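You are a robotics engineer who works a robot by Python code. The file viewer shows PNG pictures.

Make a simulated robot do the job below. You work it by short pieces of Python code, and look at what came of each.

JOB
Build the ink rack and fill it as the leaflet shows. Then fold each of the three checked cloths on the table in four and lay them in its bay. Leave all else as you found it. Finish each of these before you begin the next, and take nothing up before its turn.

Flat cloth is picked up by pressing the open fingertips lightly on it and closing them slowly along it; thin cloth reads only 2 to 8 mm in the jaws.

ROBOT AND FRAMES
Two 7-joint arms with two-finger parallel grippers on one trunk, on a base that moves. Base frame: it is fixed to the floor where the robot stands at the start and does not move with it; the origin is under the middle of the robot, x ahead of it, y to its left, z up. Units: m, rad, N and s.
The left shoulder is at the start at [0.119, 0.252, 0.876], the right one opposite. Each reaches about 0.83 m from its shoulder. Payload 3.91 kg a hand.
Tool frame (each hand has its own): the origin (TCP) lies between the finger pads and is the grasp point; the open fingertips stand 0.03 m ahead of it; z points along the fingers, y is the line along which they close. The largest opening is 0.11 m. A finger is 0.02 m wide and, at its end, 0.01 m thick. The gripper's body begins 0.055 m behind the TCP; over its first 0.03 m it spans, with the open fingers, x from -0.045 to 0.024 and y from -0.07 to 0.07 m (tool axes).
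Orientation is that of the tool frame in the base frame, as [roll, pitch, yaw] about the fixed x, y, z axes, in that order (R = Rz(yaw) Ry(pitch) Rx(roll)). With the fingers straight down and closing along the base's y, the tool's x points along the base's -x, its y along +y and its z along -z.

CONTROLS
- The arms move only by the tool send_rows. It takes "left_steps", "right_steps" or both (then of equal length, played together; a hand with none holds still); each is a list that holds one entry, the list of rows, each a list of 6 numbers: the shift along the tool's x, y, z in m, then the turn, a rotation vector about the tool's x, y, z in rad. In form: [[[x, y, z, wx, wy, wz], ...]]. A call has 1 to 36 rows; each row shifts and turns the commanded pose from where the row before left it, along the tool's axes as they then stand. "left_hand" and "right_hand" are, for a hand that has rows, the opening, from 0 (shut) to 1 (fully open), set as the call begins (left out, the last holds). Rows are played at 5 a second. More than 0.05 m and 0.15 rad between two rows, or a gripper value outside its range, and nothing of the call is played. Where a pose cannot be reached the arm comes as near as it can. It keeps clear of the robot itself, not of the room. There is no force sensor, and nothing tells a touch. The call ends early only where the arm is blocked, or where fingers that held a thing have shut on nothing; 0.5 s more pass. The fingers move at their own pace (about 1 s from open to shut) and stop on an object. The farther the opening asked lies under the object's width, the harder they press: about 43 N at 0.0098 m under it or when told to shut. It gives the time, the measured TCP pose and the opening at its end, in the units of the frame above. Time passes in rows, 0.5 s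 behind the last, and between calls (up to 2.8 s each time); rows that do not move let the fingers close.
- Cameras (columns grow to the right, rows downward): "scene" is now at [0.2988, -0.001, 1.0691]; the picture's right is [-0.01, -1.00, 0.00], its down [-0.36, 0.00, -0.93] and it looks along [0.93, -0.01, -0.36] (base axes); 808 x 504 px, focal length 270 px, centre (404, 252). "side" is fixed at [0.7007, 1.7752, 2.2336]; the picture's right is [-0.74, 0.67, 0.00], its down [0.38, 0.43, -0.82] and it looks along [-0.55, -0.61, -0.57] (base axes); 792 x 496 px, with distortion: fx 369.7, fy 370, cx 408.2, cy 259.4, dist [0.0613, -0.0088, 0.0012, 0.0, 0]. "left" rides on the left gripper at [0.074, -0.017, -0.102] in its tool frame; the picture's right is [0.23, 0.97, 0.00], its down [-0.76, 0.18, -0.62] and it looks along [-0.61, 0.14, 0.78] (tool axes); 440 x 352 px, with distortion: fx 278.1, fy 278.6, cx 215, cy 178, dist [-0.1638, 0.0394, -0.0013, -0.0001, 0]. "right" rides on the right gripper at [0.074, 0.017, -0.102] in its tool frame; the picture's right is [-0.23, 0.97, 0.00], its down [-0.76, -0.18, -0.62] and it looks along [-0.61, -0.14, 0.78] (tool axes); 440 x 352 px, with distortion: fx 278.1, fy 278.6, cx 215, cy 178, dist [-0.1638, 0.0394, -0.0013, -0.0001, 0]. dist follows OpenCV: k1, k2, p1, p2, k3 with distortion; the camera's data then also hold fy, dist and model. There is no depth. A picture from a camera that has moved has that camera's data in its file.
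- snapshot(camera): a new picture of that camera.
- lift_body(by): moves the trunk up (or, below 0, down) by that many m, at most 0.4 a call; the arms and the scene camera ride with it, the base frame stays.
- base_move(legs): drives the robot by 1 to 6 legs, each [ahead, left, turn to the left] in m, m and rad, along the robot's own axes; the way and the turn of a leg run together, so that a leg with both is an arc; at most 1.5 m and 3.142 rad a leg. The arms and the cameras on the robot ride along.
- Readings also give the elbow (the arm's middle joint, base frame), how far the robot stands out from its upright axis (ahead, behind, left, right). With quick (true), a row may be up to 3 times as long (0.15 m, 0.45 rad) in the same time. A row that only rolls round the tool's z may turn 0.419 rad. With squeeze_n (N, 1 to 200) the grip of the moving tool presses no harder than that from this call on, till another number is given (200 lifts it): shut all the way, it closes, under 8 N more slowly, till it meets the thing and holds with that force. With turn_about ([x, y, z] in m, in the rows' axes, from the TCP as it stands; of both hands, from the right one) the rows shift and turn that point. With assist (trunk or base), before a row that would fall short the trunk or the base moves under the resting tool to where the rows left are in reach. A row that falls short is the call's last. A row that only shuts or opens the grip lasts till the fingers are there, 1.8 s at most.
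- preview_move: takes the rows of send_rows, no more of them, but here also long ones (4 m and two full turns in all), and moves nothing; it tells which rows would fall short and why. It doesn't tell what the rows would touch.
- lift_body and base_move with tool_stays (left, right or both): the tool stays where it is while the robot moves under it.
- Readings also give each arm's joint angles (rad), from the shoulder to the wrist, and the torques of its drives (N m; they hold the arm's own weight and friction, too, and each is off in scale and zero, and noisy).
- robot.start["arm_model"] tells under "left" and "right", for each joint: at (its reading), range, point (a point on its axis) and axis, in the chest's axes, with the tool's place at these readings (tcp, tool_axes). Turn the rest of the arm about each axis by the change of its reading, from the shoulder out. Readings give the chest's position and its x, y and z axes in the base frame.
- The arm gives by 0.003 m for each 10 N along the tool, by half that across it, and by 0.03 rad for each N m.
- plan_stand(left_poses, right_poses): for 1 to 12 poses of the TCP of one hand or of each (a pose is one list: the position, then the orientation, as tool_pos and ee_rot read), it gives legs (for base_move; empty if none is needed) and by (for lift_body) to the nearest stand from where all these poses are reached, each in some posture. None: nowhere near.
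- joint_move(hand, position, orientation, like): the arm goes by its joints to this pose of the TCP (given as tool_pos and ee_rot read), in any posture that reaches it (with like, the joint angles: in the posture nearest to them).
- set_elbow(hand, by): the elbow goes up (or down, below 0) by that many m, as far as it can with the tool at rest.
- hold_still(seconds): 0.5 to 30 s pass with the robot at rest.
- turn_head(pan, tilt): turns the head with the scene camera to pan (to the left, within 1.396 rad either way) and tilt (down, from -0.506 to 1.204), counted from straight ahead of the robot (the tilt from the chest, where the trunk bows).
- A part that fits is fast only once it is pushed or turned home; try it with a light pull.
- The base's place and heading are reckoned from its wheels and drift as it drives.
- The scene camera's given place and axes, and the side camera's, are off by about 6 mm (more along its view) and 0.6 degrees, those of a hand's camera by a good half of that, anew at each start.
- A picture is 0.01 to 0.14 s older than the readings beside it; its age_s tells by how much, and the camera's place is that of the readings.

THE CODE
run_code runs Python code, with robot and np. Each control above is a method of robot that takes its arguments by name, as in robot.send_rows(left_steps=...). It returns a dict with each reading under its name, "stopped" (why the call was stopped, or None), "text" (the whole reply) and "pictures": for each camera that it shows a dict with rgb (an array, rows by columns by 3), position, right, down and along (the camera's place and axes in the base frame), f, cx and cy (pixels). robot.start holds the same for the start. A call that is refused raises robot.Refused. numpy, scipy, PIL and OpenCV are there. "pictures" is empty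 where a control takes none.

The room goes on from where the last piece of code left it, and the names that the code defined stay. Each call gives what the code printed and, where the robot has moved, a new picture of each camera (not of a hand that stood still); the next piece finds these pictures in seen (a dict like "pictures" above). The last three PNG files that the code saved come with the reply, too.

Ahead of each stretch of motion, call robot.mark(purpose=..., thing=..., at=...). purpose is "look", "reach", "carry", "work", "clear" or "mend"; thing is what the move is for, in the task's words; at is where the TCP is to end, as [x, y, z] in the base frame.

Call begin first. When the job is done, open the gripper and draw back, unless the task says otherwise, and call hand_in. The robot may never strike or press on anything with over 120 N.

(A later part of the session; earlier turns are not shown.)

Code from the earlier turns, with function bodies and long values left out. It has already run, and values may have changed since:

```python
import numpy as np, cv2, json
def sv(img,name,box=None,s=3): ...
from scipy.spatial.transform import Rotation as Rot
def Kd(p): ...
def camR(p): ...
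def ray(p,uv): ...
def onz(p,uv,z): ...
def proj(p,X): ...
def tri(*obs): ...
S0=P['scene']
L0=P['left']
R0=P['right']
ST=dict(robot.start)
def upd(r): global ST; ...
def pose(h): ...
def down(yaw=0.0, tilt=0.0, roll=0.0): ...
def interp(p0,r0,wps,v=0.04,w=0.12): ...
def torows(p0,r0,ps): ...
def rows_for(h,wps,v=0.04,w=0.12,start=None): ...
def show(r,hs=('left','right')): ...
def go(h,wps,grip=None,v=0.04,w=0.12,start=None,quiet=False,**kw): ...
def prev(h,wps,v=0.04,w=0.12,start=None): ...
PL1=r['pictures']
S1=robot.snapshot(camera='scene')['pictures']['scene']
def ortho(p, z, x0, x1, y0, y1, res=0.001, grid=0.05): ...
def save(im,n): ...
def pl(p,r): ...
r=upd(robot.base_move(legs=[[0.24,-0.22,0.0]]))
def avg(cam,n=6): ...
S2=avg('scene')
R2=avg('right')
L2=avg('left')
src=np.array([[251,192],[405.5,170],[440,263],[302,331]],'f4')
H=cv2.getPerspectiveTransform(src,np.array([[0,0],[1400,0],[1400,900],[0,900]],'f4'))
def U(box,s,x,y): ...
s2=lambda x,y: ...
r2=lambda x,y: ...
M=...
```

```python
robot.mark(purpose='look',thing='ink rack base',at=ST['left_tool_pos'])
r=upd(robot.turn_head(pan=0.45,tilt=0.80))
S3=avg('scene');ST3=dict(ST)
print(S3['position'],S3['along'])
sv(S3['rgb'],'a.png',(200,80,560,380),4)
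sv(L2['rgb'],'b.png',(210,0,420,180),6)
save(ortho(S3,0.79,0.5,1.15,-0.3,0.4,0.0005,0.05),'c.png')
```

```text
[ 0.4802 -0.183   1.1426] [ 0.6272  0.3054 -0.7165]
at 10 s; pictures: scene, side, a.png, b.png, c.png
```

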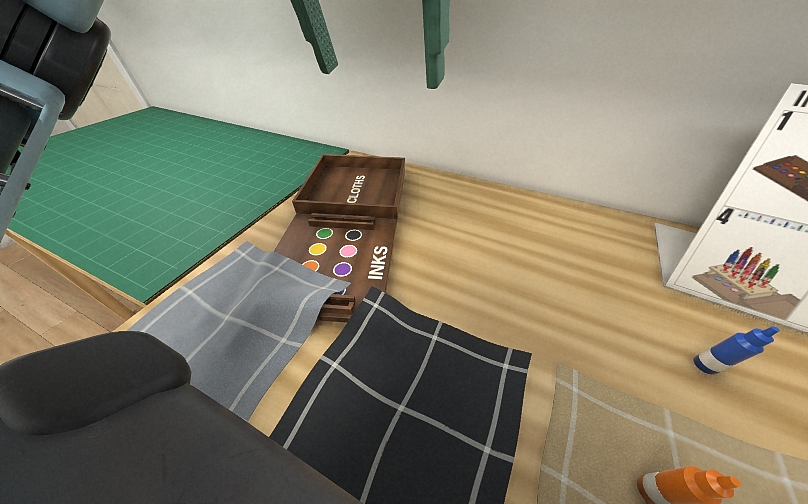

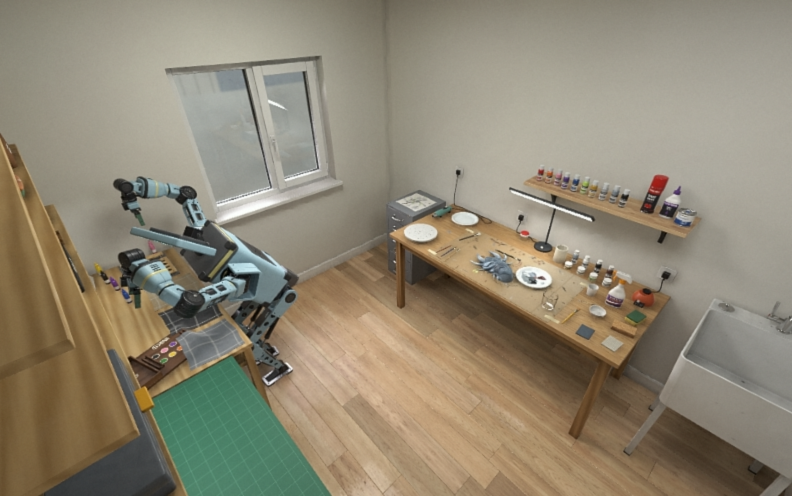

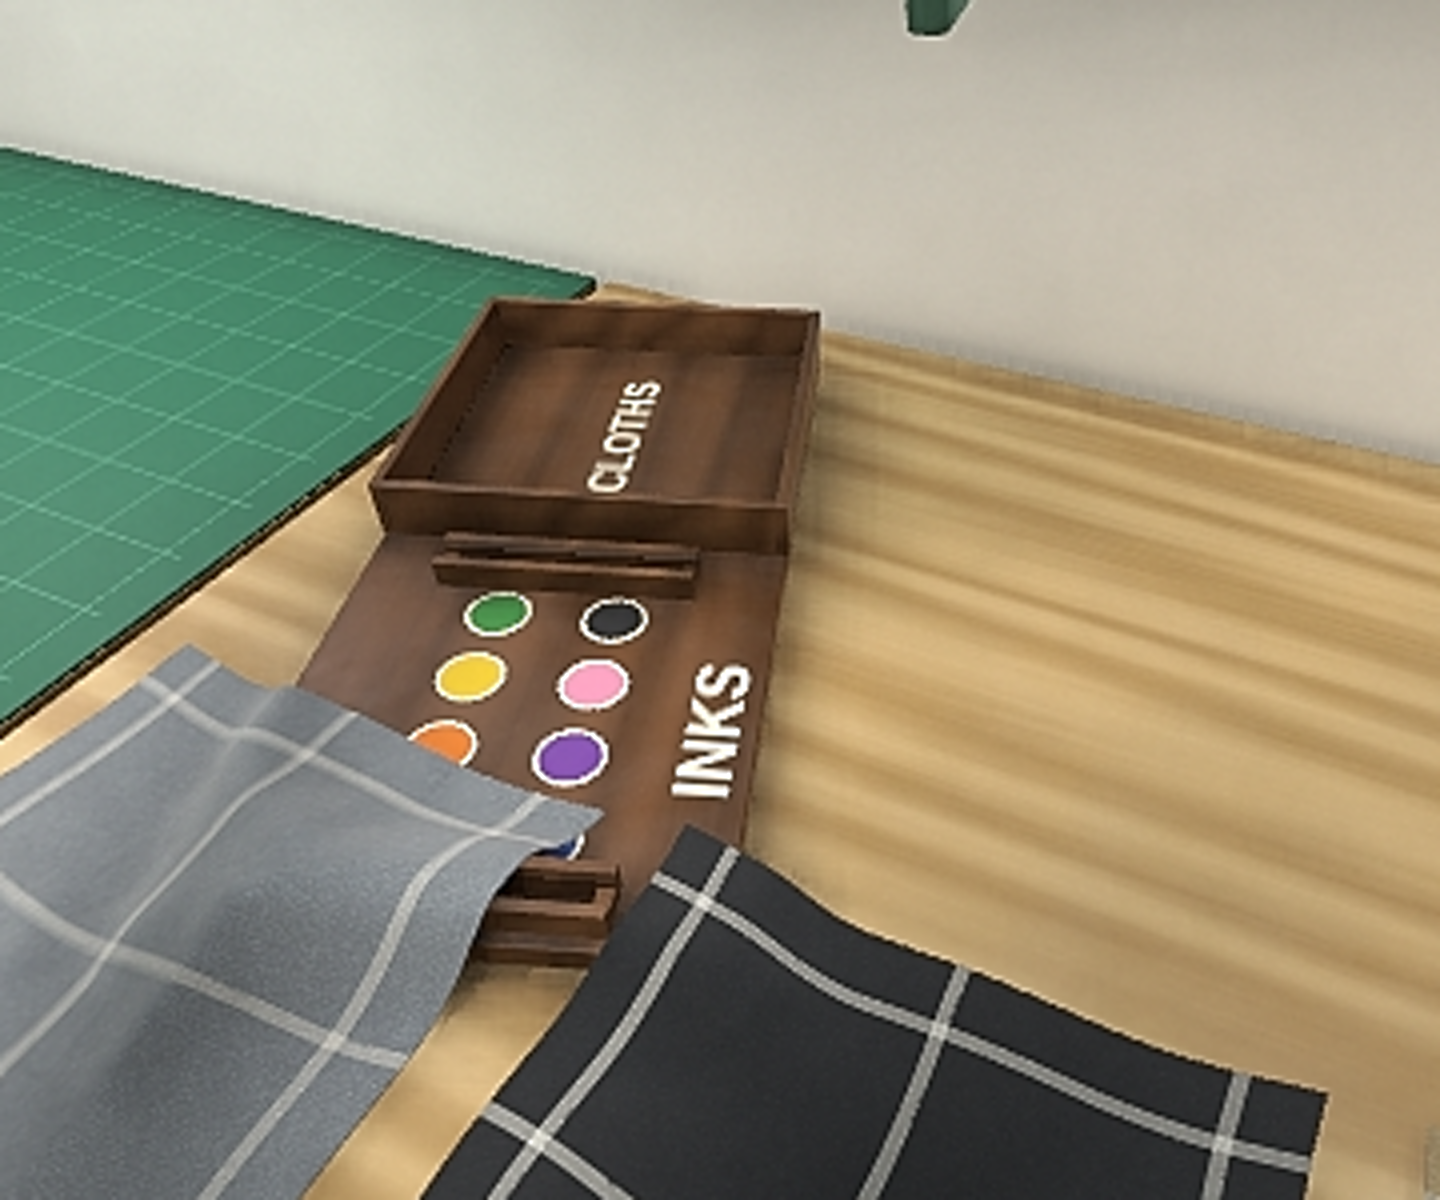

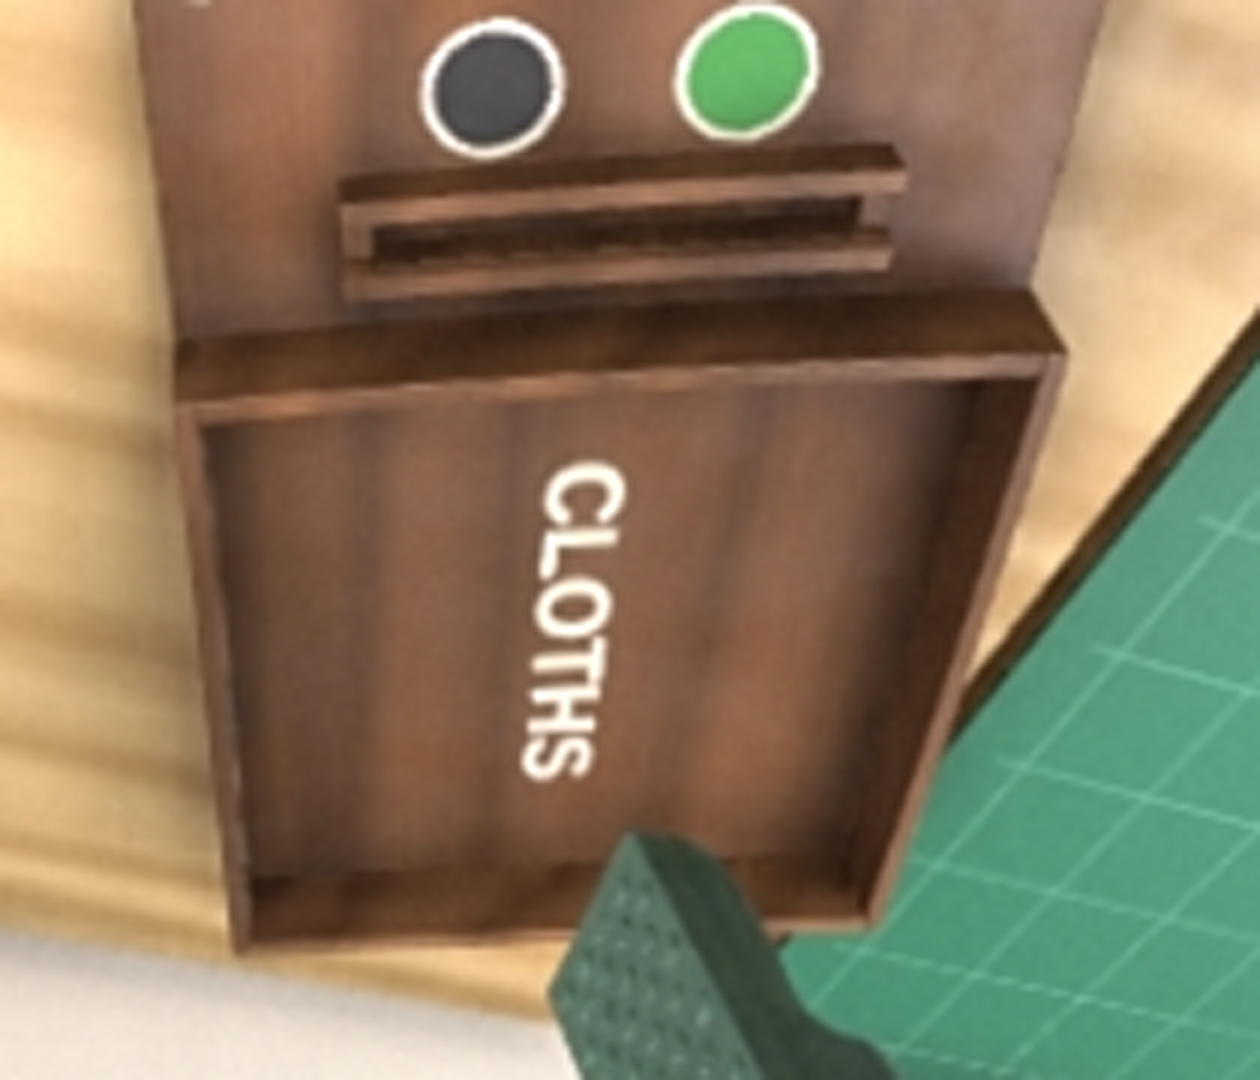

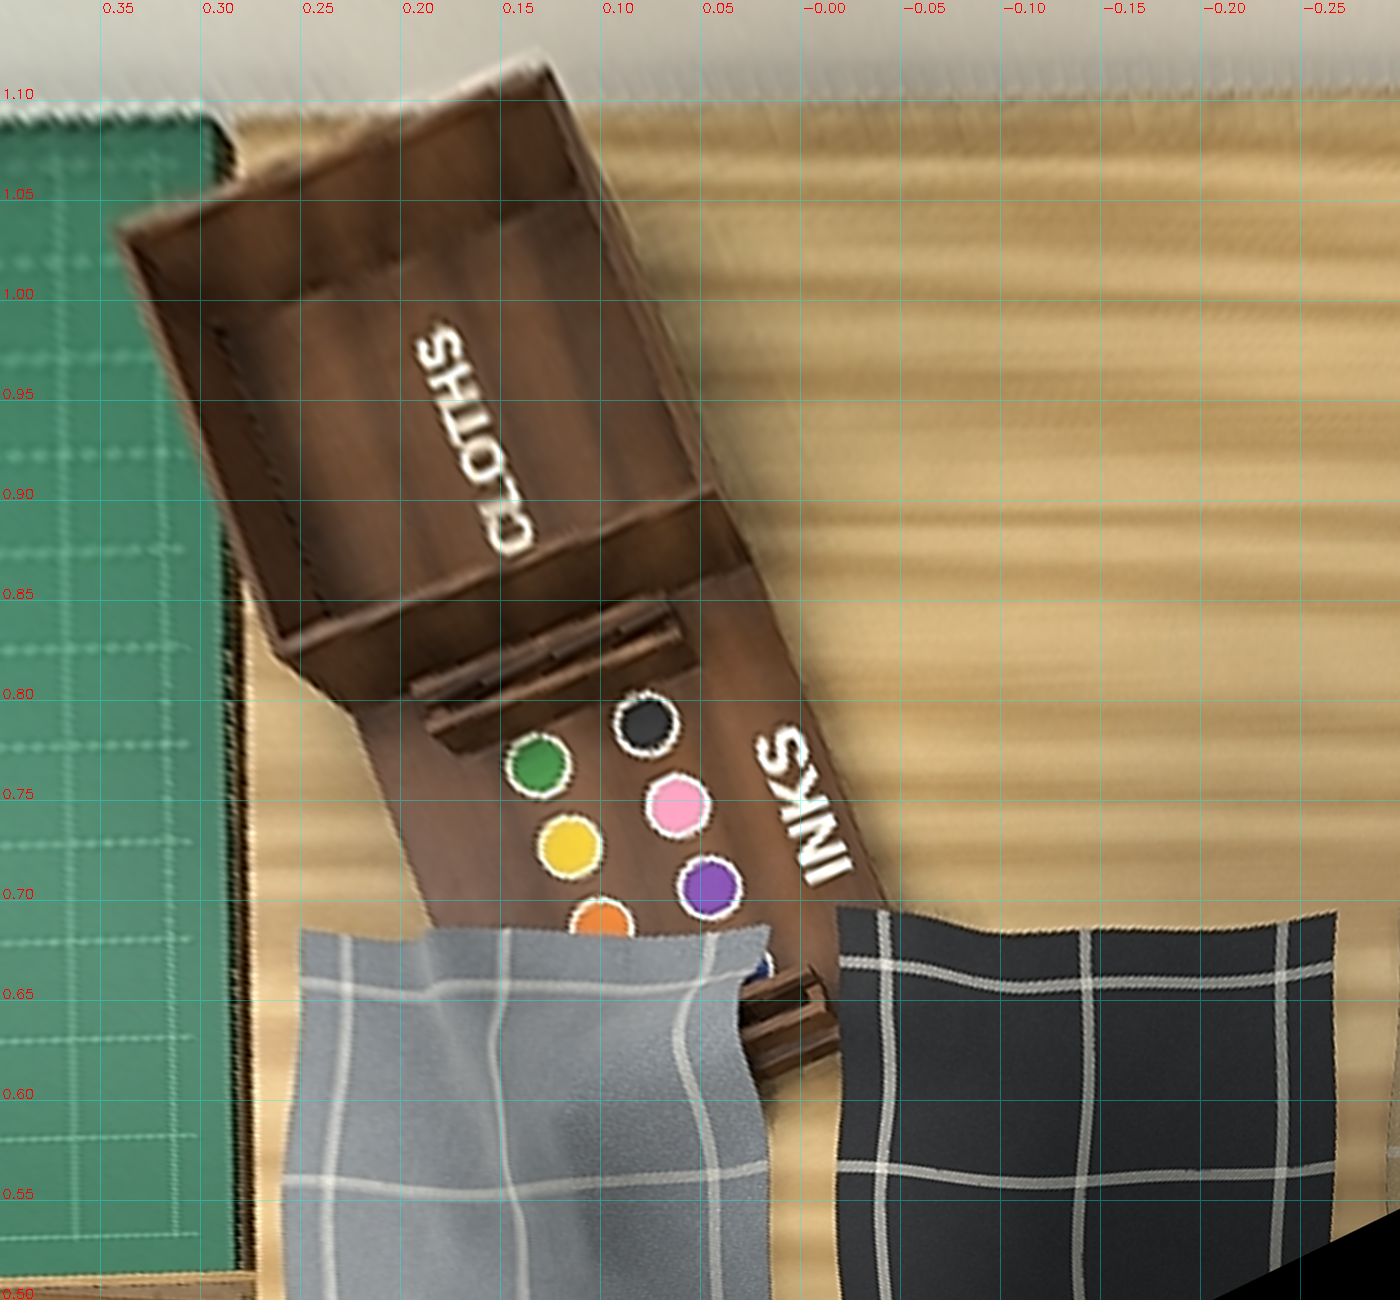

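```python
from scipy.optimize import least_squares
def patch(p,X,half,res=0.0005):
    return ortho(p,X[2],X[0]-half,X[0]+half-1e-9,X[1]-half,X[1]+half-1e-9,res,0)
def gray(a): return cv2.cvtColor(a,cv2.COLOR_RGB2GRAY).astype('f4')
def inview(p,X,m=8):
    Xc=(np.array(X)-p['position'])@camR(p)
    if Xc[2]<0.03 or np.hypot(Xc[0],Xc[1])/Xc[2]>(1.05 if 'dist' in p else 2): return False
    uv=proj(p,X)[0];h,w=p['rgb'].shape[:2]
    return m<uv[0]<w-m and m<uv[1]<h-m
def match(pref,Xr,p,X,half=0.018,srch=0.022,res=0.0005,blur=2):
    a=cv2.GaussianBlur(gray(patch(pref,Xr,half,res)),(0,0),blur);b=cv2.GaussianBlur(gray(patch(p,X,half+srch,res)),(0,0),blur)
    c=cv2.matchTemplate(b,a,cv2.TM_CCOEFF_NORMED)
    i,j=np.unravel_index(np.argmax(c),c.shape)
    if i in(0,c.shape[0]-1) or j in(0,c.shape[1]-1): return None,0
    di=0.5*(c[i-1,j]-c[i+1,j])/(c[i-1,j]-2*c[i,j]+c[i+1,j]);dj=0.5*(c[i,j-1]-c[i,j+1])/(c[i,j-1]-2*c[i,j]+c[i,j+1])
    Xm=np.array([X[0]+srch-(i+di)*res,X[1]+srch-(j+dj)*res,X[2]])
    return Xm,float(c[i,j])
PIC={'S0':(S0,'scene',0),'S1':(S1,'scene',0),'L0':(L0,'left',0),'L1':(PL1['left'],'left',0),'R0':(R0,'right',0),'S2':(S2,'scene',1),'S3':(S3,'scene',1),'L2':(L2,'left',1),'R2':(R2,'right',1)}
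F={}
zt=0.773
for n,(x,y) in enumerate([(0.47,-0.045),(0.47,-0.148),(0.475,-0.25),(0.578,-0.04),(0.572,-0.146),(0.577,-0.249),(0.675,-0.147),(0.682,-0.25),(0.465,0.04),(0.462,0.14),(0.467,0.244),(0.572,0.252),(0.674,0.243)]):
    F['c%d'%n]=('S0',np.array([x,y,zt]),0.016)
for n,(x,y) in enumerate([(0.485,-0.333),(0.478,-0.434),(0.483,-0.536),(0.592,-0.325),(0.585,-0.43),(0.59,-0.533),(0.693,-0.333)]):
    F['b%d'%n]=('S1',np.array([x,y,zt]),0.016)
for n,(x,y) in enumerate([(0.767,0.131),(0.788,0.077),(0.726,0.116),(0.747,0.061),(0.706,0.046)]):
    F['d%d'%n]=('S3',np.array([x,y,0.79]),0.02)
F['ths']=('S3',np.array([0.96,0.173,0.79]),0.028);F['clo']=('S3',np.array([0.91,0.155,0.79]),0.025);F['ink']=('S3',np.array([0.75,0.0,0.79]),0.025)
for n,(x,y) in enumerate([(0.546,-0.760),(0.603,-0.759),(0.599,-0.628),(0.5435,-0.6734),(0.545,-0.717),(0.602,-0.715),(0.600,-0.671)]):
    F['h%d'%n]=('R2',np.array([x,y,0.797]),0.018)
OBS=[]
for k,(ref,X,half) in F.items():
    s=k+': ';OBS.append((k,ref,proj(PIC[ref][0],X)[0]))
    for pn,(p,_,_) in PIC.items():
        if pn==ref or not inview(p,X): continue
        Xm,c=match(PIC[ref][0],X,p,X,half,0.02)
        if Xm is not None and c>0.86:
            OBS.append((k,pn,proj(p,Xm)[0]));s+='%s(%.0f,%.0f,%.2f) '%(pn,*(1000*(Xm-X)[:2]),c)
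    print(s)
```

```text
Traceback (most recent call last):
  File "code11", line 19, in <module>
    PIC={'S0':(S0,'scene',0),'S1':(S1,'scene',0),'L0':(L0,'left',0),'L1':(PL1['left'],'left',0),'R0':(R0,'right',0),'S2':(S2,'scene',1),'S3':(S3,'scene',1),'L2':(L2,'left',1),'R2':(R2,'right',1)}
                                                                          ~~~^^^^^^^^
KeyError: 'left'
at 10 s; pictures: none, as the robot has not moved
```

```python
PIC={'S0':(S0,'scene',0),'S1':(S1,'scene',0),'L0':(L0,'left',0),'R0':(R0,'right',0),'S2':(S2,'scene',1),'S3':(S3,'scene',1),'L2':(L2,'left',1),'R2':(R2,'right',1)}
F={}
zt=0.773
for n,(x,y) in enumerate([(0.47,-0.045),(0.47,-0.148),(0.475,-0.25),(0.578,-0.04),(0.572,-0.146),(0.577,-0.249),(0.675,-0.147),(0.682,-0.25),(0.465,0.04),(0.462,0.14),(0.467,0.244),(0.572,0.252),(0.674,0.243)]):
    F['c%d'%n]=('S0',np.array([x,y,zt]),0.016)
for n,(x,y) in enumerate([(0.485,-0.333),(0.478,-0.434),(0.483,-0.536),(0.592,-0.325),(0.585,-0.43),(0.59,-0.533),(0.693,-0.333)]):
    F['b%d'%n]=('S1',np.array([x,y,zt]),0.016)
for n,(x,y) in enumerate([(0.767,0.131),(0.788,0.077),(0.726,0.116),(0.747,0.061),(0.706,0.046)]):
    F['d%d'%n]=('S3',np.array([x,y,0.79]),0.02)
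F['ths']=('S3',np.array([0.96,0.173,0.79]),0.028);F['clo']=('S3',np.array([0.91,0.155,0.79]),0.025);F['ink']=('S3',np.array([0.75,0.0,0.79]),0.025)
for n,(x,y) in enumerate([(0.546,-0.760),(0.603,-0.759),(0.599,-0.628),(0.5435,-0.6734),(0.545,-0.717),(0.602,-0.715),(0.600,-0.671)]):
    F['h%d'%n]=('R2',np.array([x,y,0.797]),0.018)
OBS=[]
for k,(ref,X,half) in F.items():
    s=k+': ';OBS.append((k,ref,proj(PIC[ref][0],X)[0]))
    for pn,(p,_,_) in PIC.items():
        if pn==ref or not inview(p,X): continue
        Xm,c=match(PIC[ref][0],X,p,X,half,0.02)
        if Xm is not None and c>0.86:
            OBS.append((k,pn,proj(p,Xm)[0]));s+='%s(%.0f,%.0f,%.2f) '%(pn,*(1000*(Xm-X)[:2]),c)
    print(s)
```

```text
c0: S1(6,3,0.95) L0(0,3,0.99) 
c1: S1(5,2,1.00) L0(2,4,0.99) 
c2: S1(5,2,1.00) L0(3,5,0.99) R0(-0,3,0.95) 
c3: S1(7,3,0.99) L0(-0,4,0.98) S3(-8,6,0.99) 
c4: S1(7,2,0.99) L0(1,5,0.99) R0(-3,-0,0.97) S3(-7,7,0.99) 
c5: S1(7,1,0.99) S3(-7,6,0.99) 
c6: S1(9,1,1.00) L0(2,5,0.98) S3(-7,6,0.98) 
c7: S1(9,0,0.99) S3(-7,5,0.98) 
c8: L0(-0,2,0.94) 
c9: L0(-2,0,0.98) 
c10: L0(-3,-2,0.98) 
c11: L0(-5,0,0.96) S3(-9,4,0.98) 
c12: S3(-9,4,0.96) 
b0: S0(-5,-1,0.98) 
b1: R0(-4,4,0.97) 
b2: R0(-3,3,0.95) 
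b3: S0(-7,-0,0.98) L0(-3,5,0.93) R0(-8,2,0.94) S3(-13,5,0.91) 
b4: S0(-6,0,0.97) R0(-6,3,0.94) 
b5: S0(-5,1,0.89) R0(-4,3,0.96) S2(-8,10,0.90) R2(-10,6,0.89) 
b6: S0(-9,1,0.97) S3(-15,5,0.95) R2(-16,3,0.92) 
d0: S0(8,-3,0.92) 
d1: S0(8,-3,0.91) L2(-6,-3,0.91) 
d2: S0(8,-4,0.98) 
d3: S0(8,-4,0.97) S1(19,0,0.97) 
d4: S0(7,-4,0.95) S1(18,-1,0.94) 
ths: S0(10,-1,0.88) L2(-6,1,0.96) 
clo: L2(-7,-0,0.97) 
ink: S0(7,-4,0.90) S1(19,-1,0.92) 
h0: S1(10,-11,0.89) S2(2,0,0.98) 
h1: S1(11,-11,0.89) S2(2,0,0.98) 
h2: S1(12,-11,0.96) R0(8,-6,0.98) S2(2,1,0.97) 
h3: 
h4: S1(10,-11,0.93) S2(2,-0,0.98) 
h5: S1(11,-10,0.95) R0(9,-8,0.97) S2(2,0,0.97) 
h6: S1(12,-11,0.93) R0(9,-7,0.98) S2(3,0,0.98)
at 10 s; pictures: none, as the robot has not moved
```

```python
CAL={'scene':np.zeros(6),'left':np.zeros(6),'right':np.zeros(6)}
def corr(p,cam,c=None,odo=None):
    c=CAL[cam] if c is None else c
    R=camR(p);pos=np.array(p['position'],float)+R@c[:3];R=R@Rot.from_rotvec(c[3:]).as_matrix()
    if odo is not None:
        Z=Rot.from_euler('z',odo[2]).as_matrix();pos=Z@pos+np.array([odo[0],odo[1],0]);R=Z@R
    q=dict(p);q['position']=pos;q['right'],q['down'],q['along']=R.T
    return q
keys=[k for k in F if sum(o[0]==k for o in OBS)>1]
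OB=[o for o in OBS if o[0] in keys]
flat=[k for k in keys if k[0]=='b' or k in('c0','c1','c2','c4','c5','c7','c8','c9','c10','c11')]
pns=list(PIC)
def unpack(v):
    cal={'scene':v[0:6],'left':v[6:12],'right':v[12:18]};odo=v[18:21];zs=v[21:24]
    per=v[24:24+6*len(pns)].reshape(-1,6);pts=v[24+6*len(pns):].reshape(-1,3)
    return cal,odo,zs,per,pts
def res(v):
    cal,odo,zs,per,pts=unpack(v);out=[]
    for ip,pn in enumerate(pns):
        p,cam,st=PIC[pn];q=corr(p,cam,cal[cam]+per[ip],odo if st==0 else None)
        ob=[o for o in OB if o[1]==pn]
        if ob: out.append(((proj(q,[pts[keys.index(o[0])] for o in ob])-np.array([o[2] for o in ob]))/0.3).ravel())
        out.append(per[ip]/(np.r_[[0.0005]*3,[0.001]*3] if cam=='scene' else np.r_[[0.0018]*3,[0.003]*3]))
    out.append(cal['scene']/np.r_[0.003,0.003,0.005,[0.006]*3]);out.append(cal['left']/np.r_[0.002,0.002,0.003,[0.004]*3]);out.append(cal['right']/np.r_[0.002,0.002,0.003,[0.004]*3])
    out.append(odo/np.array([0.01,0.01,0.015]))
    for k,X in zip(keys,pts):
        if k in flat: out.append([(X[2]-zs[0])/0.0005])
        elif k[0]=='d' or k in('ths','clo','ink'): out.append([(X[2]-zs[1])/0.0003])
        elif k[0]=='h': out.append([(X[2]-zs[2])/0.0005])
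    return np.concatenate(out)
v0=np.r_[np.zeros(21),0.773,0.79,0.797,np.zeros(6*len(pns)),np.concatenate([F[k][1] for k in keys])]
sol=least_squares(res,v0,loss='soft_l1',x_scale=0.003)
cal,odo,zs,per,pts=unpack(sol.x);print(sol.cost,len(OB));print(cal,odo,zs);print(dict(zip(pns,per)))
for k,X in zip(keys,pts): print(k,X,end='; ')
CAL={k:v.copy() for k,v in cal.items()};ODO0=odo.copy()
S3c=corr(S3,'scene');L2c=corr(L2,'left');S2c=corr(S2,'scene');R2c=corr(R2,'right');S0c=corr(S0,'scene',odo=odo)
s3=lambda x,y:U((200,80),4,x,y);l2=lambda x,y:U((210,0),6,x,y)
for k,(a,b) in {'bay nearR top':((792,508),(176,404)),'bay nearL top':((370,483),(1067,352)),'bay farR top':((820,312),(234,953)),'bay farL top':((493,297),(880,925)),
 'wall foot R':((787,556),(176,342)),'wall foot L':((386,533),(1032,288)),'slot nearR top':((695,574),(341,208)),'slot nearL top':((433,560),(907,168)),'slot farL':((447,532),(889,268)),'slot farR':((700,547),(347,303))}.items():
    print('\n',k,*tri((S3c,s3(*a)),(L2c,l2(*b))),end='')
```

```text
12.45704215293904 105
{'scene': array([ 0.0001,  0.0043,  0.0025,  0.0057,  0.0003, -0.0081]), 'left': array([ 0.    , -0.0004,  0.0007,  0.003 , -0.0061,  0.0026]), 'right': array([ 0.0017,  0.0006, -0.0001,  0.0001,  0.009 ,  0.0005])} [-0.0026  0.0009 -0.0003] [0.7801 0.7952 0.8049]
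{'S0': array([-0.0001,  0.0001,  0.0002,  0.    ,  0.0003, -0.0001]), 'S1': array([ 0.0002, -0.    , -0.    , -0.0002, -0.0002, -0.0002]), 'L0': array([ 0.0001, -0.0005,  0.    ,  0.0017, -0.0011,  0.0007]), 'R0': array([0.0004, 0.    , 0.0007, 0.    , 0.0012, 0.0002]), 'S2': array([-0.0001, -0.0001,  0.    ,  0.0002,  0.    ,  0.0002]), 'S3': array([ 0.    ,  0.    , -0.0002,  0.0001, -0.0001, -0.    ]), 'L2': array([-0.0001,  0.0002,  0.0002, -0.0001, -0.0009,  0.0005]), 'R2': array([ 0.0007,  0.0005, -0.0008,  0.    ,  0.001 ,  0.0001])}
c0 [ 0.4636 -0.0443  0.7802]; c1 [ 0.4643 -0.1439  0.7801]; c2 [ 0.4698 -0.2429  0.7802]; c3 [ 0.5681 -0.0395  0.7802]; c4 [ 0.5634 -0.1421  0.7801]; c5 [ 0.5693 -0.2425  0.7801]; c6 [ 0.6639 -0.1433  0.7801]; c7 [ 0.6718 -0.2437  0.7801]; c8 [0.4584 0.0374 0.78  ]; c9 [0.4547 0.133  0.7802]; c10 [0.4589 0.232  0.7802]; c11 [0.5596 0.2404 0.7802]; c12 [0.6578 0.2323 0.7804]; b0 [ 0.4749 -0.3254  0.7802]; b1 [ 0.4694 -0.4236  0.7802]; b2 [ 0.4754 -0.5241  0.7802]; b3 [ 0.5782 -0.3173  0.78  ]; b4 [ 0.5724 -0.4196  0.7802]; b5 [ 0.5798 -0.5212  0.7799]; b6 [ 0.6752 -0.3245  0.7801]; d0 [0.7597 0.1234 0.7952]; d1 [0.7808 0.071  0.7952]; d2 [0.7195 0.1083 0.7952]; d3 [0.7405 0.0547 0.7953]; d4 [0.7004 0.0398 0.7952]; ths [0.9496 0.167  0.7952]; clo [0.9002 0.1485 0.7952]; ink [ 0.744  -0.0046  0.7953]; h0 [ 0.5472 -0.7526  0.805 ]; h1 [ 0.6034 -0.7513  0.805 ]; h2 [ 0.5989 -0.6221  0.8049]; h4 [ 0.5461 -0.7102  0.805 ]; h5 [ 0.6023 -0.708   0.8049]; h6 [ 0.6002 -0.6646  0.8049]; 
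 bay nearR top [0.8629 0.0201 0.8224] [0.0021420125264368438, 0.0021420125264367176]
 bay nearL top [0.7817 0.2106 0.8286] [0.0008473411904472552, 0.0008473411904472543]
 bay farR top [1.0567 0.0983 0.8215] [0.00048503644212394704, 0.0004850364421237028]
 bay farL top [0.9768 0.2918 0.8234] [0.0022444061586095994, 0.0022444061586098484]
 wall foot R [0.8625 0.0212 0.7931] [0.00039974361666084715, 0.0003997436166607432]
 wall foot L [0.7836 0.2147 0.7953] [0.0012307777191620437, 0.0012307777191622254]
 slot nearR top [0.8099 0.0438 0.8113] [0.001413536480603216, 0.0014135364806033648]
 slot nearL top [0.7614 0.1586 0.8135] [0.0007636781281167412, 0.0007636781281167285]
 slot farL [0.7846 0.1702 0.8104] [0.0005074224485839305, 0.0005074224485839351]
 slot farR [0.8334 0.0546 0.8073] [0.000792823718805252, 0.0007928237188050681]
at 10 s; pictures: none, as the robot has not moved
```

```python
print('mat near corner',tri((S3c,(145.5,302)),(S0c,(142,424))))
print('mat far corner',tri((S3c,s3(597,283)),(S0c,(293,246))))
for uv in [s3(610,285),s3(900,345),s3(1400,458)]: print('back edge',onz(S3c,uv,0.779))
print(onz(L2c,l2(100,930),0.779),onz(L2c,l2(500,1015),0.779))
# arm model
AM=robot.start['arm_model']
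def fk(h,q):
    m=AM[h];R=np.eye(3);t=np.zeros(3);pts=[]
    for i in range(7):
        a=np.array(m['axis'][i]);a=a/np.linalg.norm(a);p=np.array(m['point'][i])
        pts.append(R@p+t)
        Ri=Rot.from_rotvec(a*(q[i]-m['at'][i])).as_matrix()
        t=R@(p-Ri@p)+t;R=R@Ri
    C=np.array(ST['chest axes']).T;c=np.array(ST['chest position'])
    Rt=C@R@np.array(m['tool_axes']).T
    return C@(R@np.array(m['tcp'])+t)+c,Rot.from_matrix(Rt),np.array(pts)@C.T+c
for h in('left','right'):
    p,r,pts=fk(h,ST[h+'_joint angles']);print(h,p,ST[h+'_tool_pos'],r.as_euler('xyz'),pts)
def ik(h,p,r,q0,wq=0.002):
    lo,hi=np.array(AM[h]['range']).T;q0=np.clip(q0,lo+1e-3,hi-1e-3)
    def f(q):
        pp,rr,_=fk(h,q);return np.r_[pp-p,0.2*(rr*r.inv()).as_rotvec(),wq*(q-q0)]
    s=least_squares(f,q0,bounds=(lo,hi));e=f(s.x)
    return s.x,np.linalg.norm(e[:3]),np.linalg.norm(e[3:6])/0.2
def track(h,wps,q0=None,start=None,v=0.04,w=0.15,verbose=True):
    q=np.array(ST[h+'_joint angles'] if q0 is None else q0);p0,r0=start or pose(h)
    lo,hi=np.array(AM[h]['range']).T
    for wp in wps:
        worst=0
        for p,r in interp(p0,r0,[wp],v,w):
            q,e,er=ik(h,p,r,q);worst=max(worst,e+0.2*er)
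        p0,r0=p,r
        if verbose: print(np.round(p,3),'err %.4f'%worst,'q',np.round(q,2),'margin %.2f'%np.min(np.minimum(q-lo,hi-q)),'el',np.round(fk(h,q)[2][3],2))
    return q
d=np.radians
wps=[([0.826,0.118,0.90],down(d(-68))),([0.826,0.118,0.83],None),([0.878,0.118,0.84],down(d(-66))),([0.89,0.09,0.84],down(d(-30))),([0.87,0.0,0.84],down(0)),([0.83,-0.10,0.83],down(0))]
track('left',wps)
prev('left',wps);
```

```text
mat near corner (array([0.5175, 0.2936, 0.7713]), [0.00037055746410947127, 0.0003705574641094114])
mat far corner (array([1.1794, 0.3687, 0.7432]), [0.010281340735878145, 0.010281340735878292])
back edge [1.103  0.2925 0.779 ]
back edge [1.1165 0.0663 0.779 ]
back edge [ 1.1248 -0.2529  0.779 ]
[1.1081 0.0636 0.779 ] [1.1109 0.2257 0.779 ]
left [ 0.7411 -0.0184  1.1004] [0.7413, -0.0184, 1.1003] [-3.14    0.3014 -3.1365] [[ 0.3324 -0.0383  0.9826]
 [ 0.3321  0.0317  0.9826]
 [ 0.4038  0.0931  1.015 ]
 [ 0.582   0.2149  1.1078]
 [ 0.6303  0.1506  1.1717]
 [ 0.6847 -0.0184  1.2818]
 [ 0.7011 -0.0184  1.2293]]
right [ 0.5664 -0.6953  1.1577] [0.5664, -0.6952, 1.158] [-3.1375  0.0001 -3.1413] [[ 0.334  -0.4023  0.9826]
 [ 0.3343 -0.4723  0.9826]
 [ 0.3156 -0.5495  1.0431]
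 [ 0.2982 -0.7252  1.198 ]
 [ 0.381  -0.731   1.2586]
 [ 0.5663 -0.6945  1.3477]
 [ 0.5664 -0.6947  1.2927]]
[0.826 0.118 0.9  ] err 0.1490 q [ 2.61  0.91 -1.82  1.86 -1.57  1.57 -3.  ] margin 0.00 el [0.54 0.28 1.06]
[0.826 0.118 0.83 ] err 0.1397 q [ 2.96  0.71 -2.57  1.95 -1.59  0.96 -3.  ] margin 0.00 el [0.54 0.24 1.14]
[0.878 0.118 0.84 ] err 0.1453 q [ 2.89  0.65 -2.52  1.79 -1.57  0.95 -3.  ] margin 0.00 el [0.56 0.22 1.14]
[0.89 0.09 0.84] err 0.1262 q [ 2.29  0.7  -1.56  1.3  -1.57  1.63 -3.  ] margin 0.00 el [0.6  0.23 1.  ]
[0.87 0.   0.84] err 0.0000 q [ 2.29  0.57 -1.55  1.33 -1.52  1.64 -2.39] margin 0.36 el [0.63 0.19 1.01]
[ 0.83 -0.1   0.83] err 0.0000 q [ 2.28  0.44 -1.55  1.46 -1.52  1.62 -2.12] margin 0.39 el [0.65 0.15 1.  ]
29 left hand would fall short: row 7, 8, 9, 10, 11, 14, 15 (row 7: joint 7 at its end (1 is at the shoulder); short by 0.008 m and 0.035 rad; another posture of the arm reaches the last pose; with assist the robot looks for a place from which the rows are in reach)
at 10 s; pictures: scene, side
```

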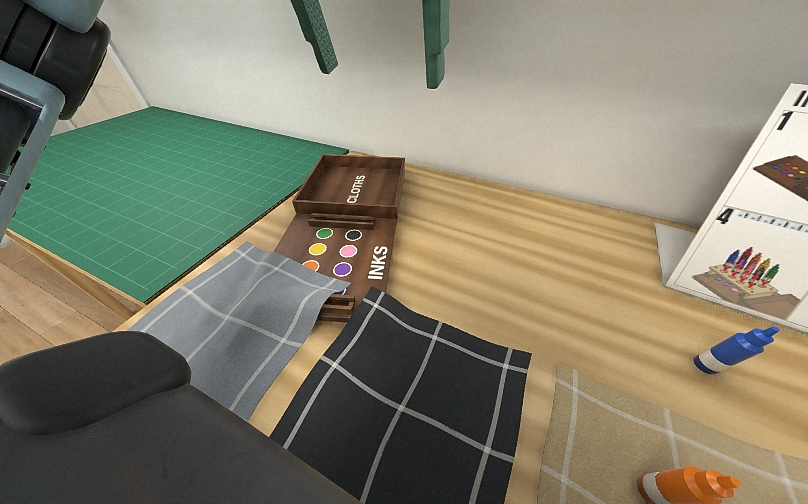

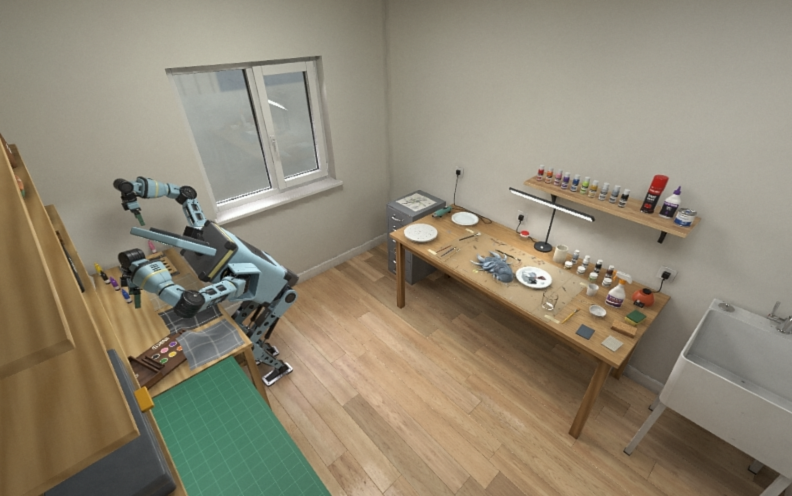

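```python
wps=[([0.826,0.118,0.885],down(d(112))),([0.826,0.118,0.83],None),([0.872,0.118,0.84],down(d(114))),([0.89,0.09,0.84],down(d(150))),([0.87,0.0,0.84],down(d(180))),([0.83,-0.10,0.83],None)]
track('left',wps)
rr=prev('left',wps,w=0.14)
if 'every row' in rr['text']:
    robot.mark(purpose='reach',thing='ink rack base',at=[0.826,0.118,0.885])
    r=go('left',wps[:1],grip=0.25,w=0.14)
    L4=corr(avg('left'),'left');S4=corr(avg('scene'),'scene')
    sv(L4['rgb'],'a.png',None,3)
```

```text
[0.826 0.118 0.885] err 0.0000 q [ 2.29  0.88 -1.42  1.5  -1.53  1.79 -0.56] margin 0.22 el [0.57 0.27 1.01]
[0.826 0.118 0.83 ] err 0.0000 q [ 2.2   0.9  -1.45  1.53 -1.58  1.69 -0.55] margin 0.32 el [0.56 0.27 0.98]
[0.872 0.118 0.84 ] err 0.0000 q [ 2.23  0.76 -1.45  1.28 -1.59  1.7  -0.64] margin 0.31 el [0.59 0.24 0.99]
[0.89 0.09 0.84] err 0.0000 q [ 2.23  0.67 -1.45  1.2  -1.6   1.7  -0.  ] margin 0.31 el [0.61 0.22 0.99]
[0.87 0.   0.84] err 0.0000 q [ 2.23  0.57 -1.45  1.33 -1.59  1.7   0.76] margin 0.31 el [0.63 0.19 0.99]
[ 0.83 -0.1   0.83] err 0.0000 q [ 2.21  0.43 -1.45  1.46 -1.59  1.69  1.03] margin 0.32 el [0.65 0.15 0.99]
31 every row is in reach
stopped: None t 13.4
left [0.8264, 0.1187, 0.8842] [3.136, -0.002, -1.182] w 0.028 q [2.389, 0.881, -1.571, 1.494, -1.461, 1.717, -0.565] el [0.562, 0.2701, 1.0261]
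at 13 s; pictures: scene, left, side, a.png
```

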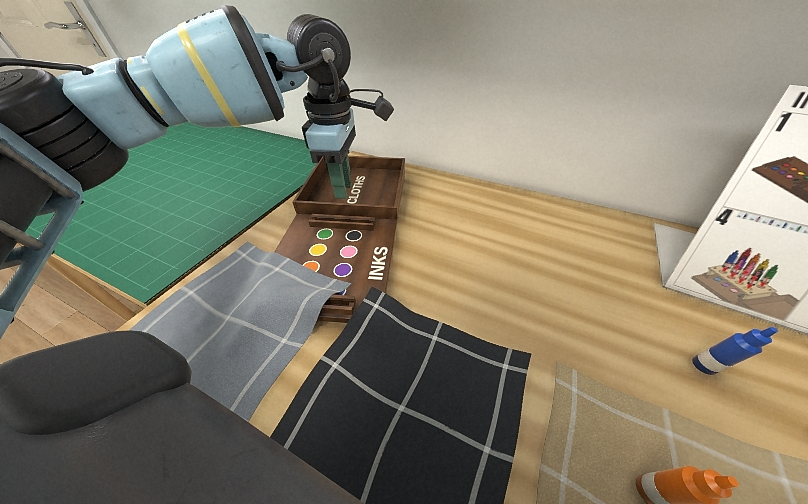

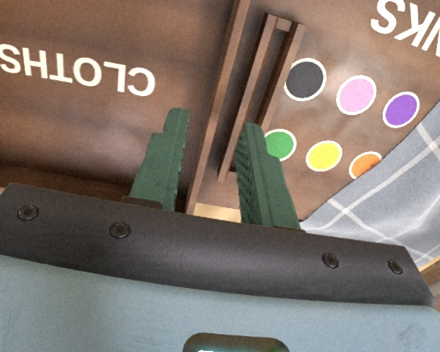

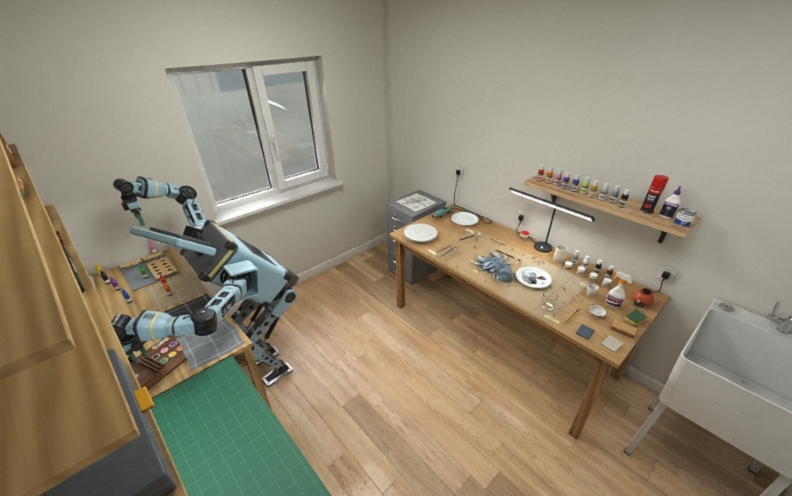

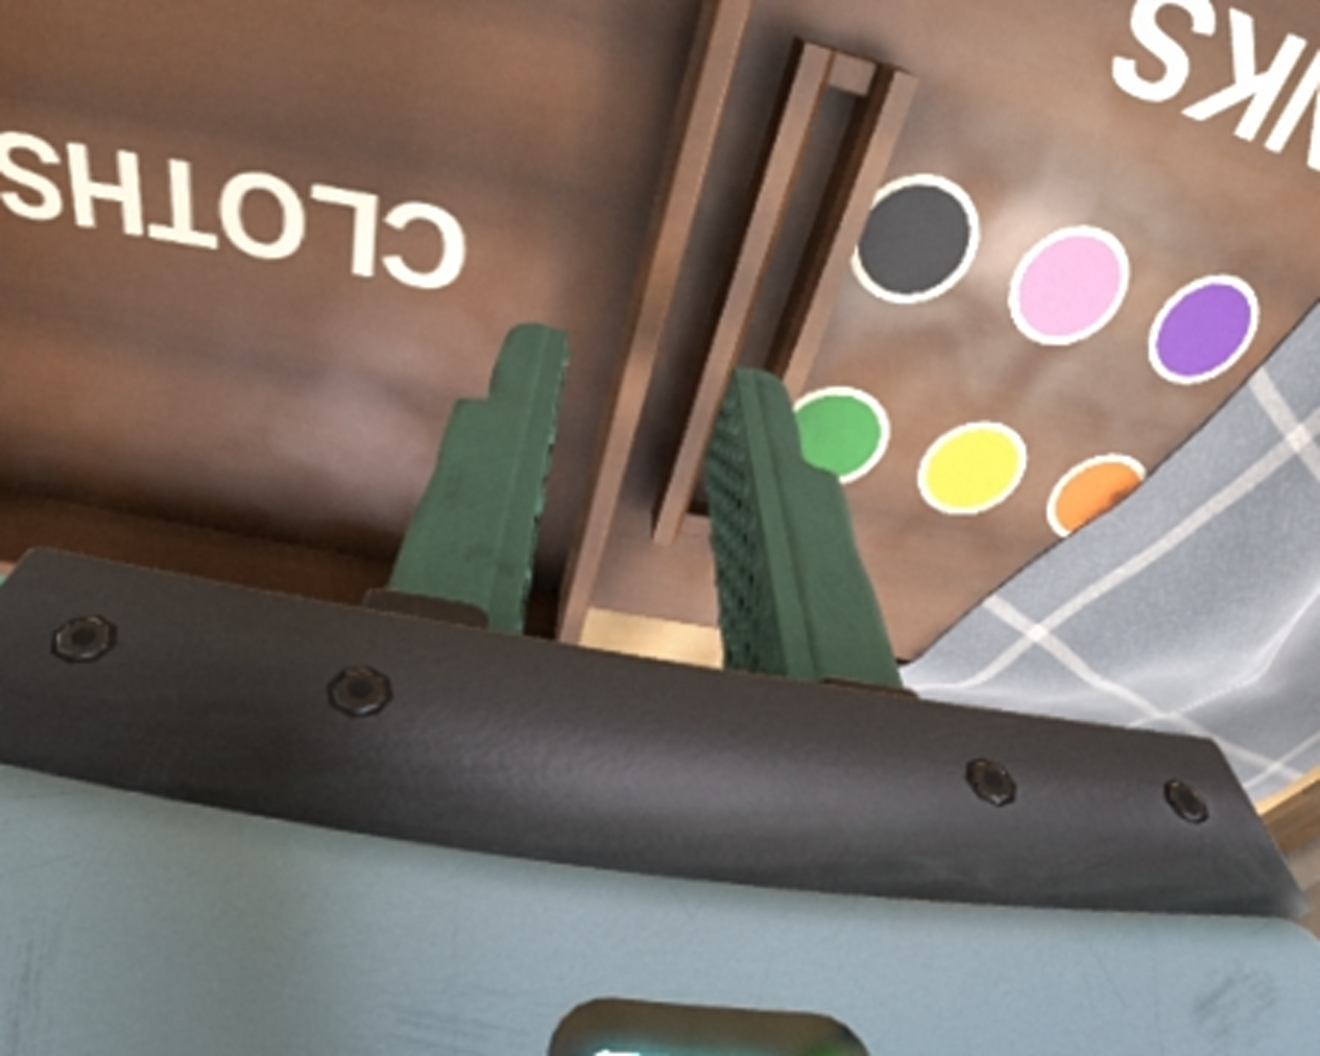

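```python
ST4=dict(ST)
def tool2w(h,X,st=None):
    st=st or ST
    return Rot.from_euler('xyz',st[h+'_ee_rot']).apply(X)+np.array(st[h+'_tool_pos'])
def w2tool(h,X,st=None):
    st=st or ST
    return Rot.from_euler('xyz',st[h+'_ee_rot']).inv().apply(np.array(X)-np.array(st[h+'_tool_pos']))
def overlay(p,polys,box,s,name=None,col=(255,0,0)):
    im=cv2.resize(p['rgb'][box[1]:box[3],box[0]:box[2]],None,fx=s,fy=s,interpolation=cv2.INTER_CUBIC)
    for pl_ in polys:
        pl_=np.atleast_2d(np.array(pl_,float))
        if len(pl_)>1:
            pl_=np.concatenate([np.linspace(a,b,8) for a,b in zip(pl_[:-1],pl_[1:])])
        uv=(proj(p,pl_)-np.array(box[:2])+0.5)*s-0.5
        if len(uv)==1: cv2.drawMarker(im,tuple(int(a) for a in uv[0].round()),col,cv2.MARKER_CROSS,12,1)
        else: cv2.polylines(im,[np.round(uv*16).astype('i4')],False,col,1,cv2.LINE_AA,4)
    if name: save(im,name)
    return im
def fingers(h,st=None):
    st=st or ST;w=st[h+'_grip_width']/2;out=[]
    for s in(-1,1):
        out.append(tool2w(h,[[.01,s*w,-0.03],[.01,s*w,.03],[-.01,s*w,.03],[-.01,s*w,-.03]],st))
        out.append(tool2w(h,[[.01,s*w,.03],[.01,s*(w+.01),.03],[.01,s*(w+.01),.01]],st))
    return out
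overlay(L4,fingers('left'),(120,80,320,240),6,'a.png')
save(ortho(L4,0.7952,0.66,0.92,-0.03,0.25,0.00025,0.02),'b.png')
def ringcenter(p,X,r0=0.0148,res=0.00025,sign=1):
    # centre of the bright ring round a dot
    X=np.array(X,float)
    for it in range(3):
        half=0.024;g=patch(p,X,half,res).astype('f4').min(2);c=half/res
        pts=[]
        for a in np.arange(0,2*np.pi,np.pi/24):
            rs=np.arange(r0-0.005/(it+1),r0+0.005/(it+1),res/2)/res
            v=cv2.remap(g,(c+rs*np.cos(a)).astype('f4')[None],(c+rs*np.sin(a)).astype('f4')[None],cv2.INTER_LINEAR)[0]
            k=np.argmax(v)
            if 0<k<len(v)-1 and v[k]>0.6*g.max():
                w=np.clip(v-0.9*v[k],0,None);rr=(w*rs).sum()/w.sum();pts.append([rr*np.cos(a),rr*np.sin(a)])
        pts=np.array(pts)
        if len(pts)<12: return None,None
        s=least_squares(lambda z:np.hypot(pts[:,0]-z[0],pts[:,1]-z[1])-z[2],[0,0,r0/res],loss='cauchy',f_scale=1.0)
        X=X+np.array([-s.x[1]*res,-s.x[0]*res,0]);r0=s.x[2]*res
    return X,r0
for k in['d0','d1','d2','d3','d4']:
    X=pts[keys.index(k)]
    print(k,ringcenter(L4,X),ringcenter(S3c,X))
u3=lambda x,y:U((0,0),3,x,y)
for k,(uv,z) in {'wall in a':((722,0),.824),'wall out a':((752,0),.824),'wall in b':((558,640),.824),'wall out b':((578,645),.824),'rail1 out':((806,42),.811),'rail1 in':((833,49),.811),'rail2 in':((893,67),.811),'rail2 out':((918,76),.811),'rail1 out L':((655,541),.811),'rail1 in L':((672,545),.811)}.items():
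    X=onz(L4,u3(*uv),z);print(k,X,w2tool('left',X))
```

```text
Traceback (most recent call last):
  File "code16", line 46, in <module>
    X=pts[keys.index(k)]
      ~~~^^^^^^^^^^^^^^^
IndexError: index 20 is out of bounds for axis 0 with size 7
at 13 s; pictures: a.png, b.png
```

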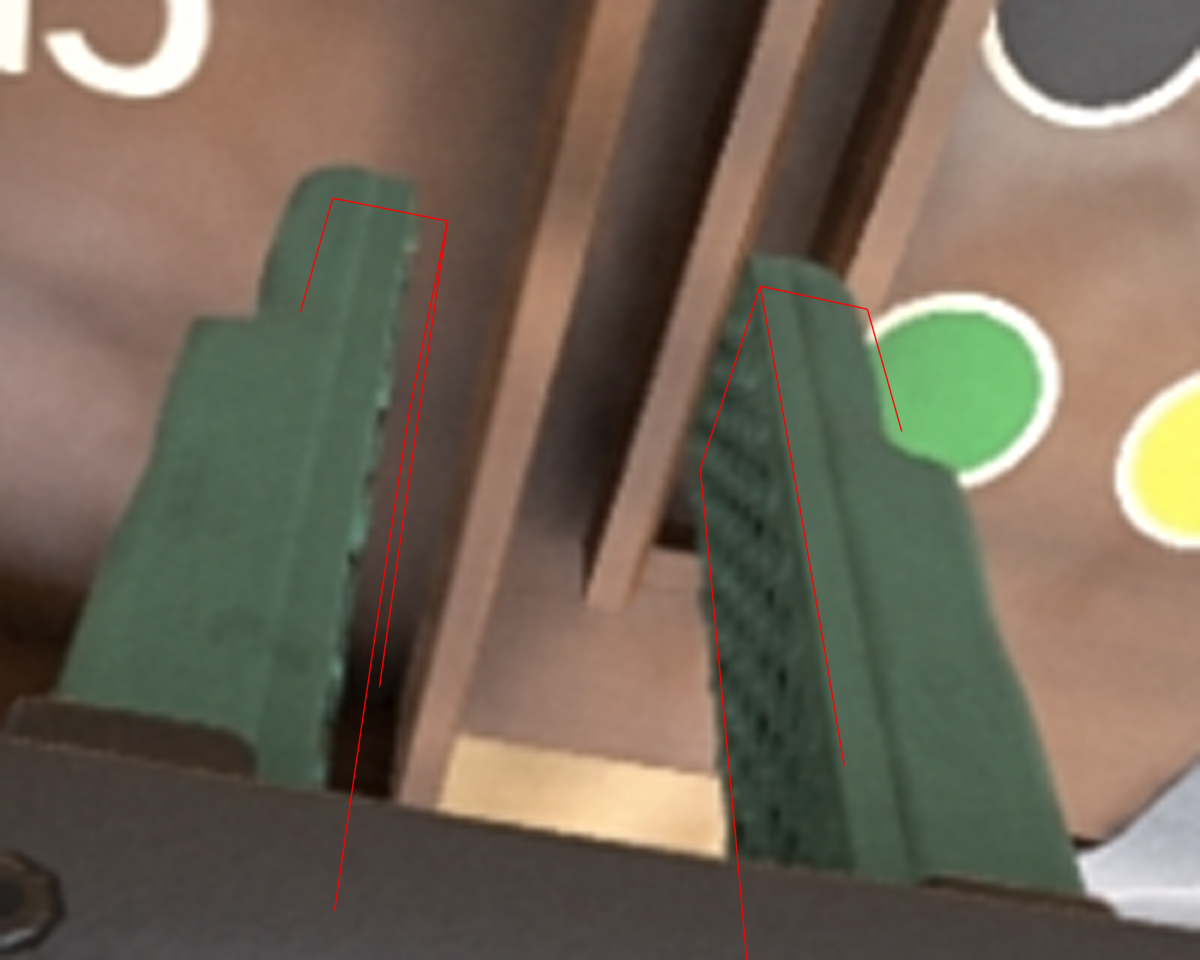

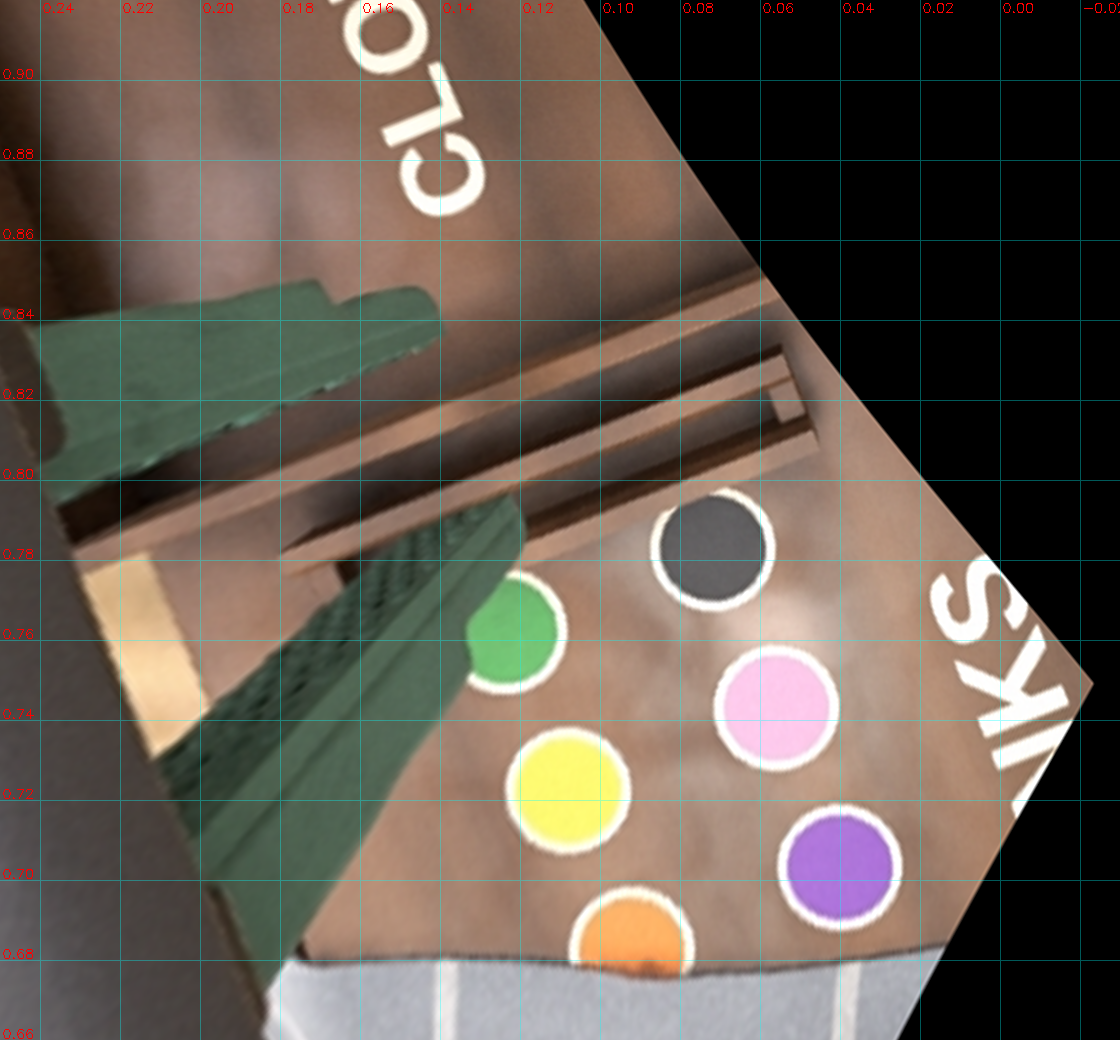

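```python
def crop(p,box,s,gain=1.0):
    im=p['rgb'][box[1]:box[3],box[0]:box[2]].astype('f4')*gain
    return np.clip(cv2.resize(im,None,fx=s,fy=s,interpolation=cv2.INTER_CUBIC),0,255).astype('u1')
save(np.hstack([crop(L2,(50,80,130,200),8,1.6),crop(L2,(290,125,370,245),8,1.6)]),'a.png')
save(np.hstack([crop(R2,(60,125,140,245),8,1.6),crop(R2,(305,80,385,200),8,1.6)]),'b.png')
save(np.hstack([crop(L4,(140,95,220,215),8,1.6),crop(L4,(220,110,300,230),8,1.6)]),'c.png')
```

```text
at 13 s; pictures: a.png, b.png, c.png
```

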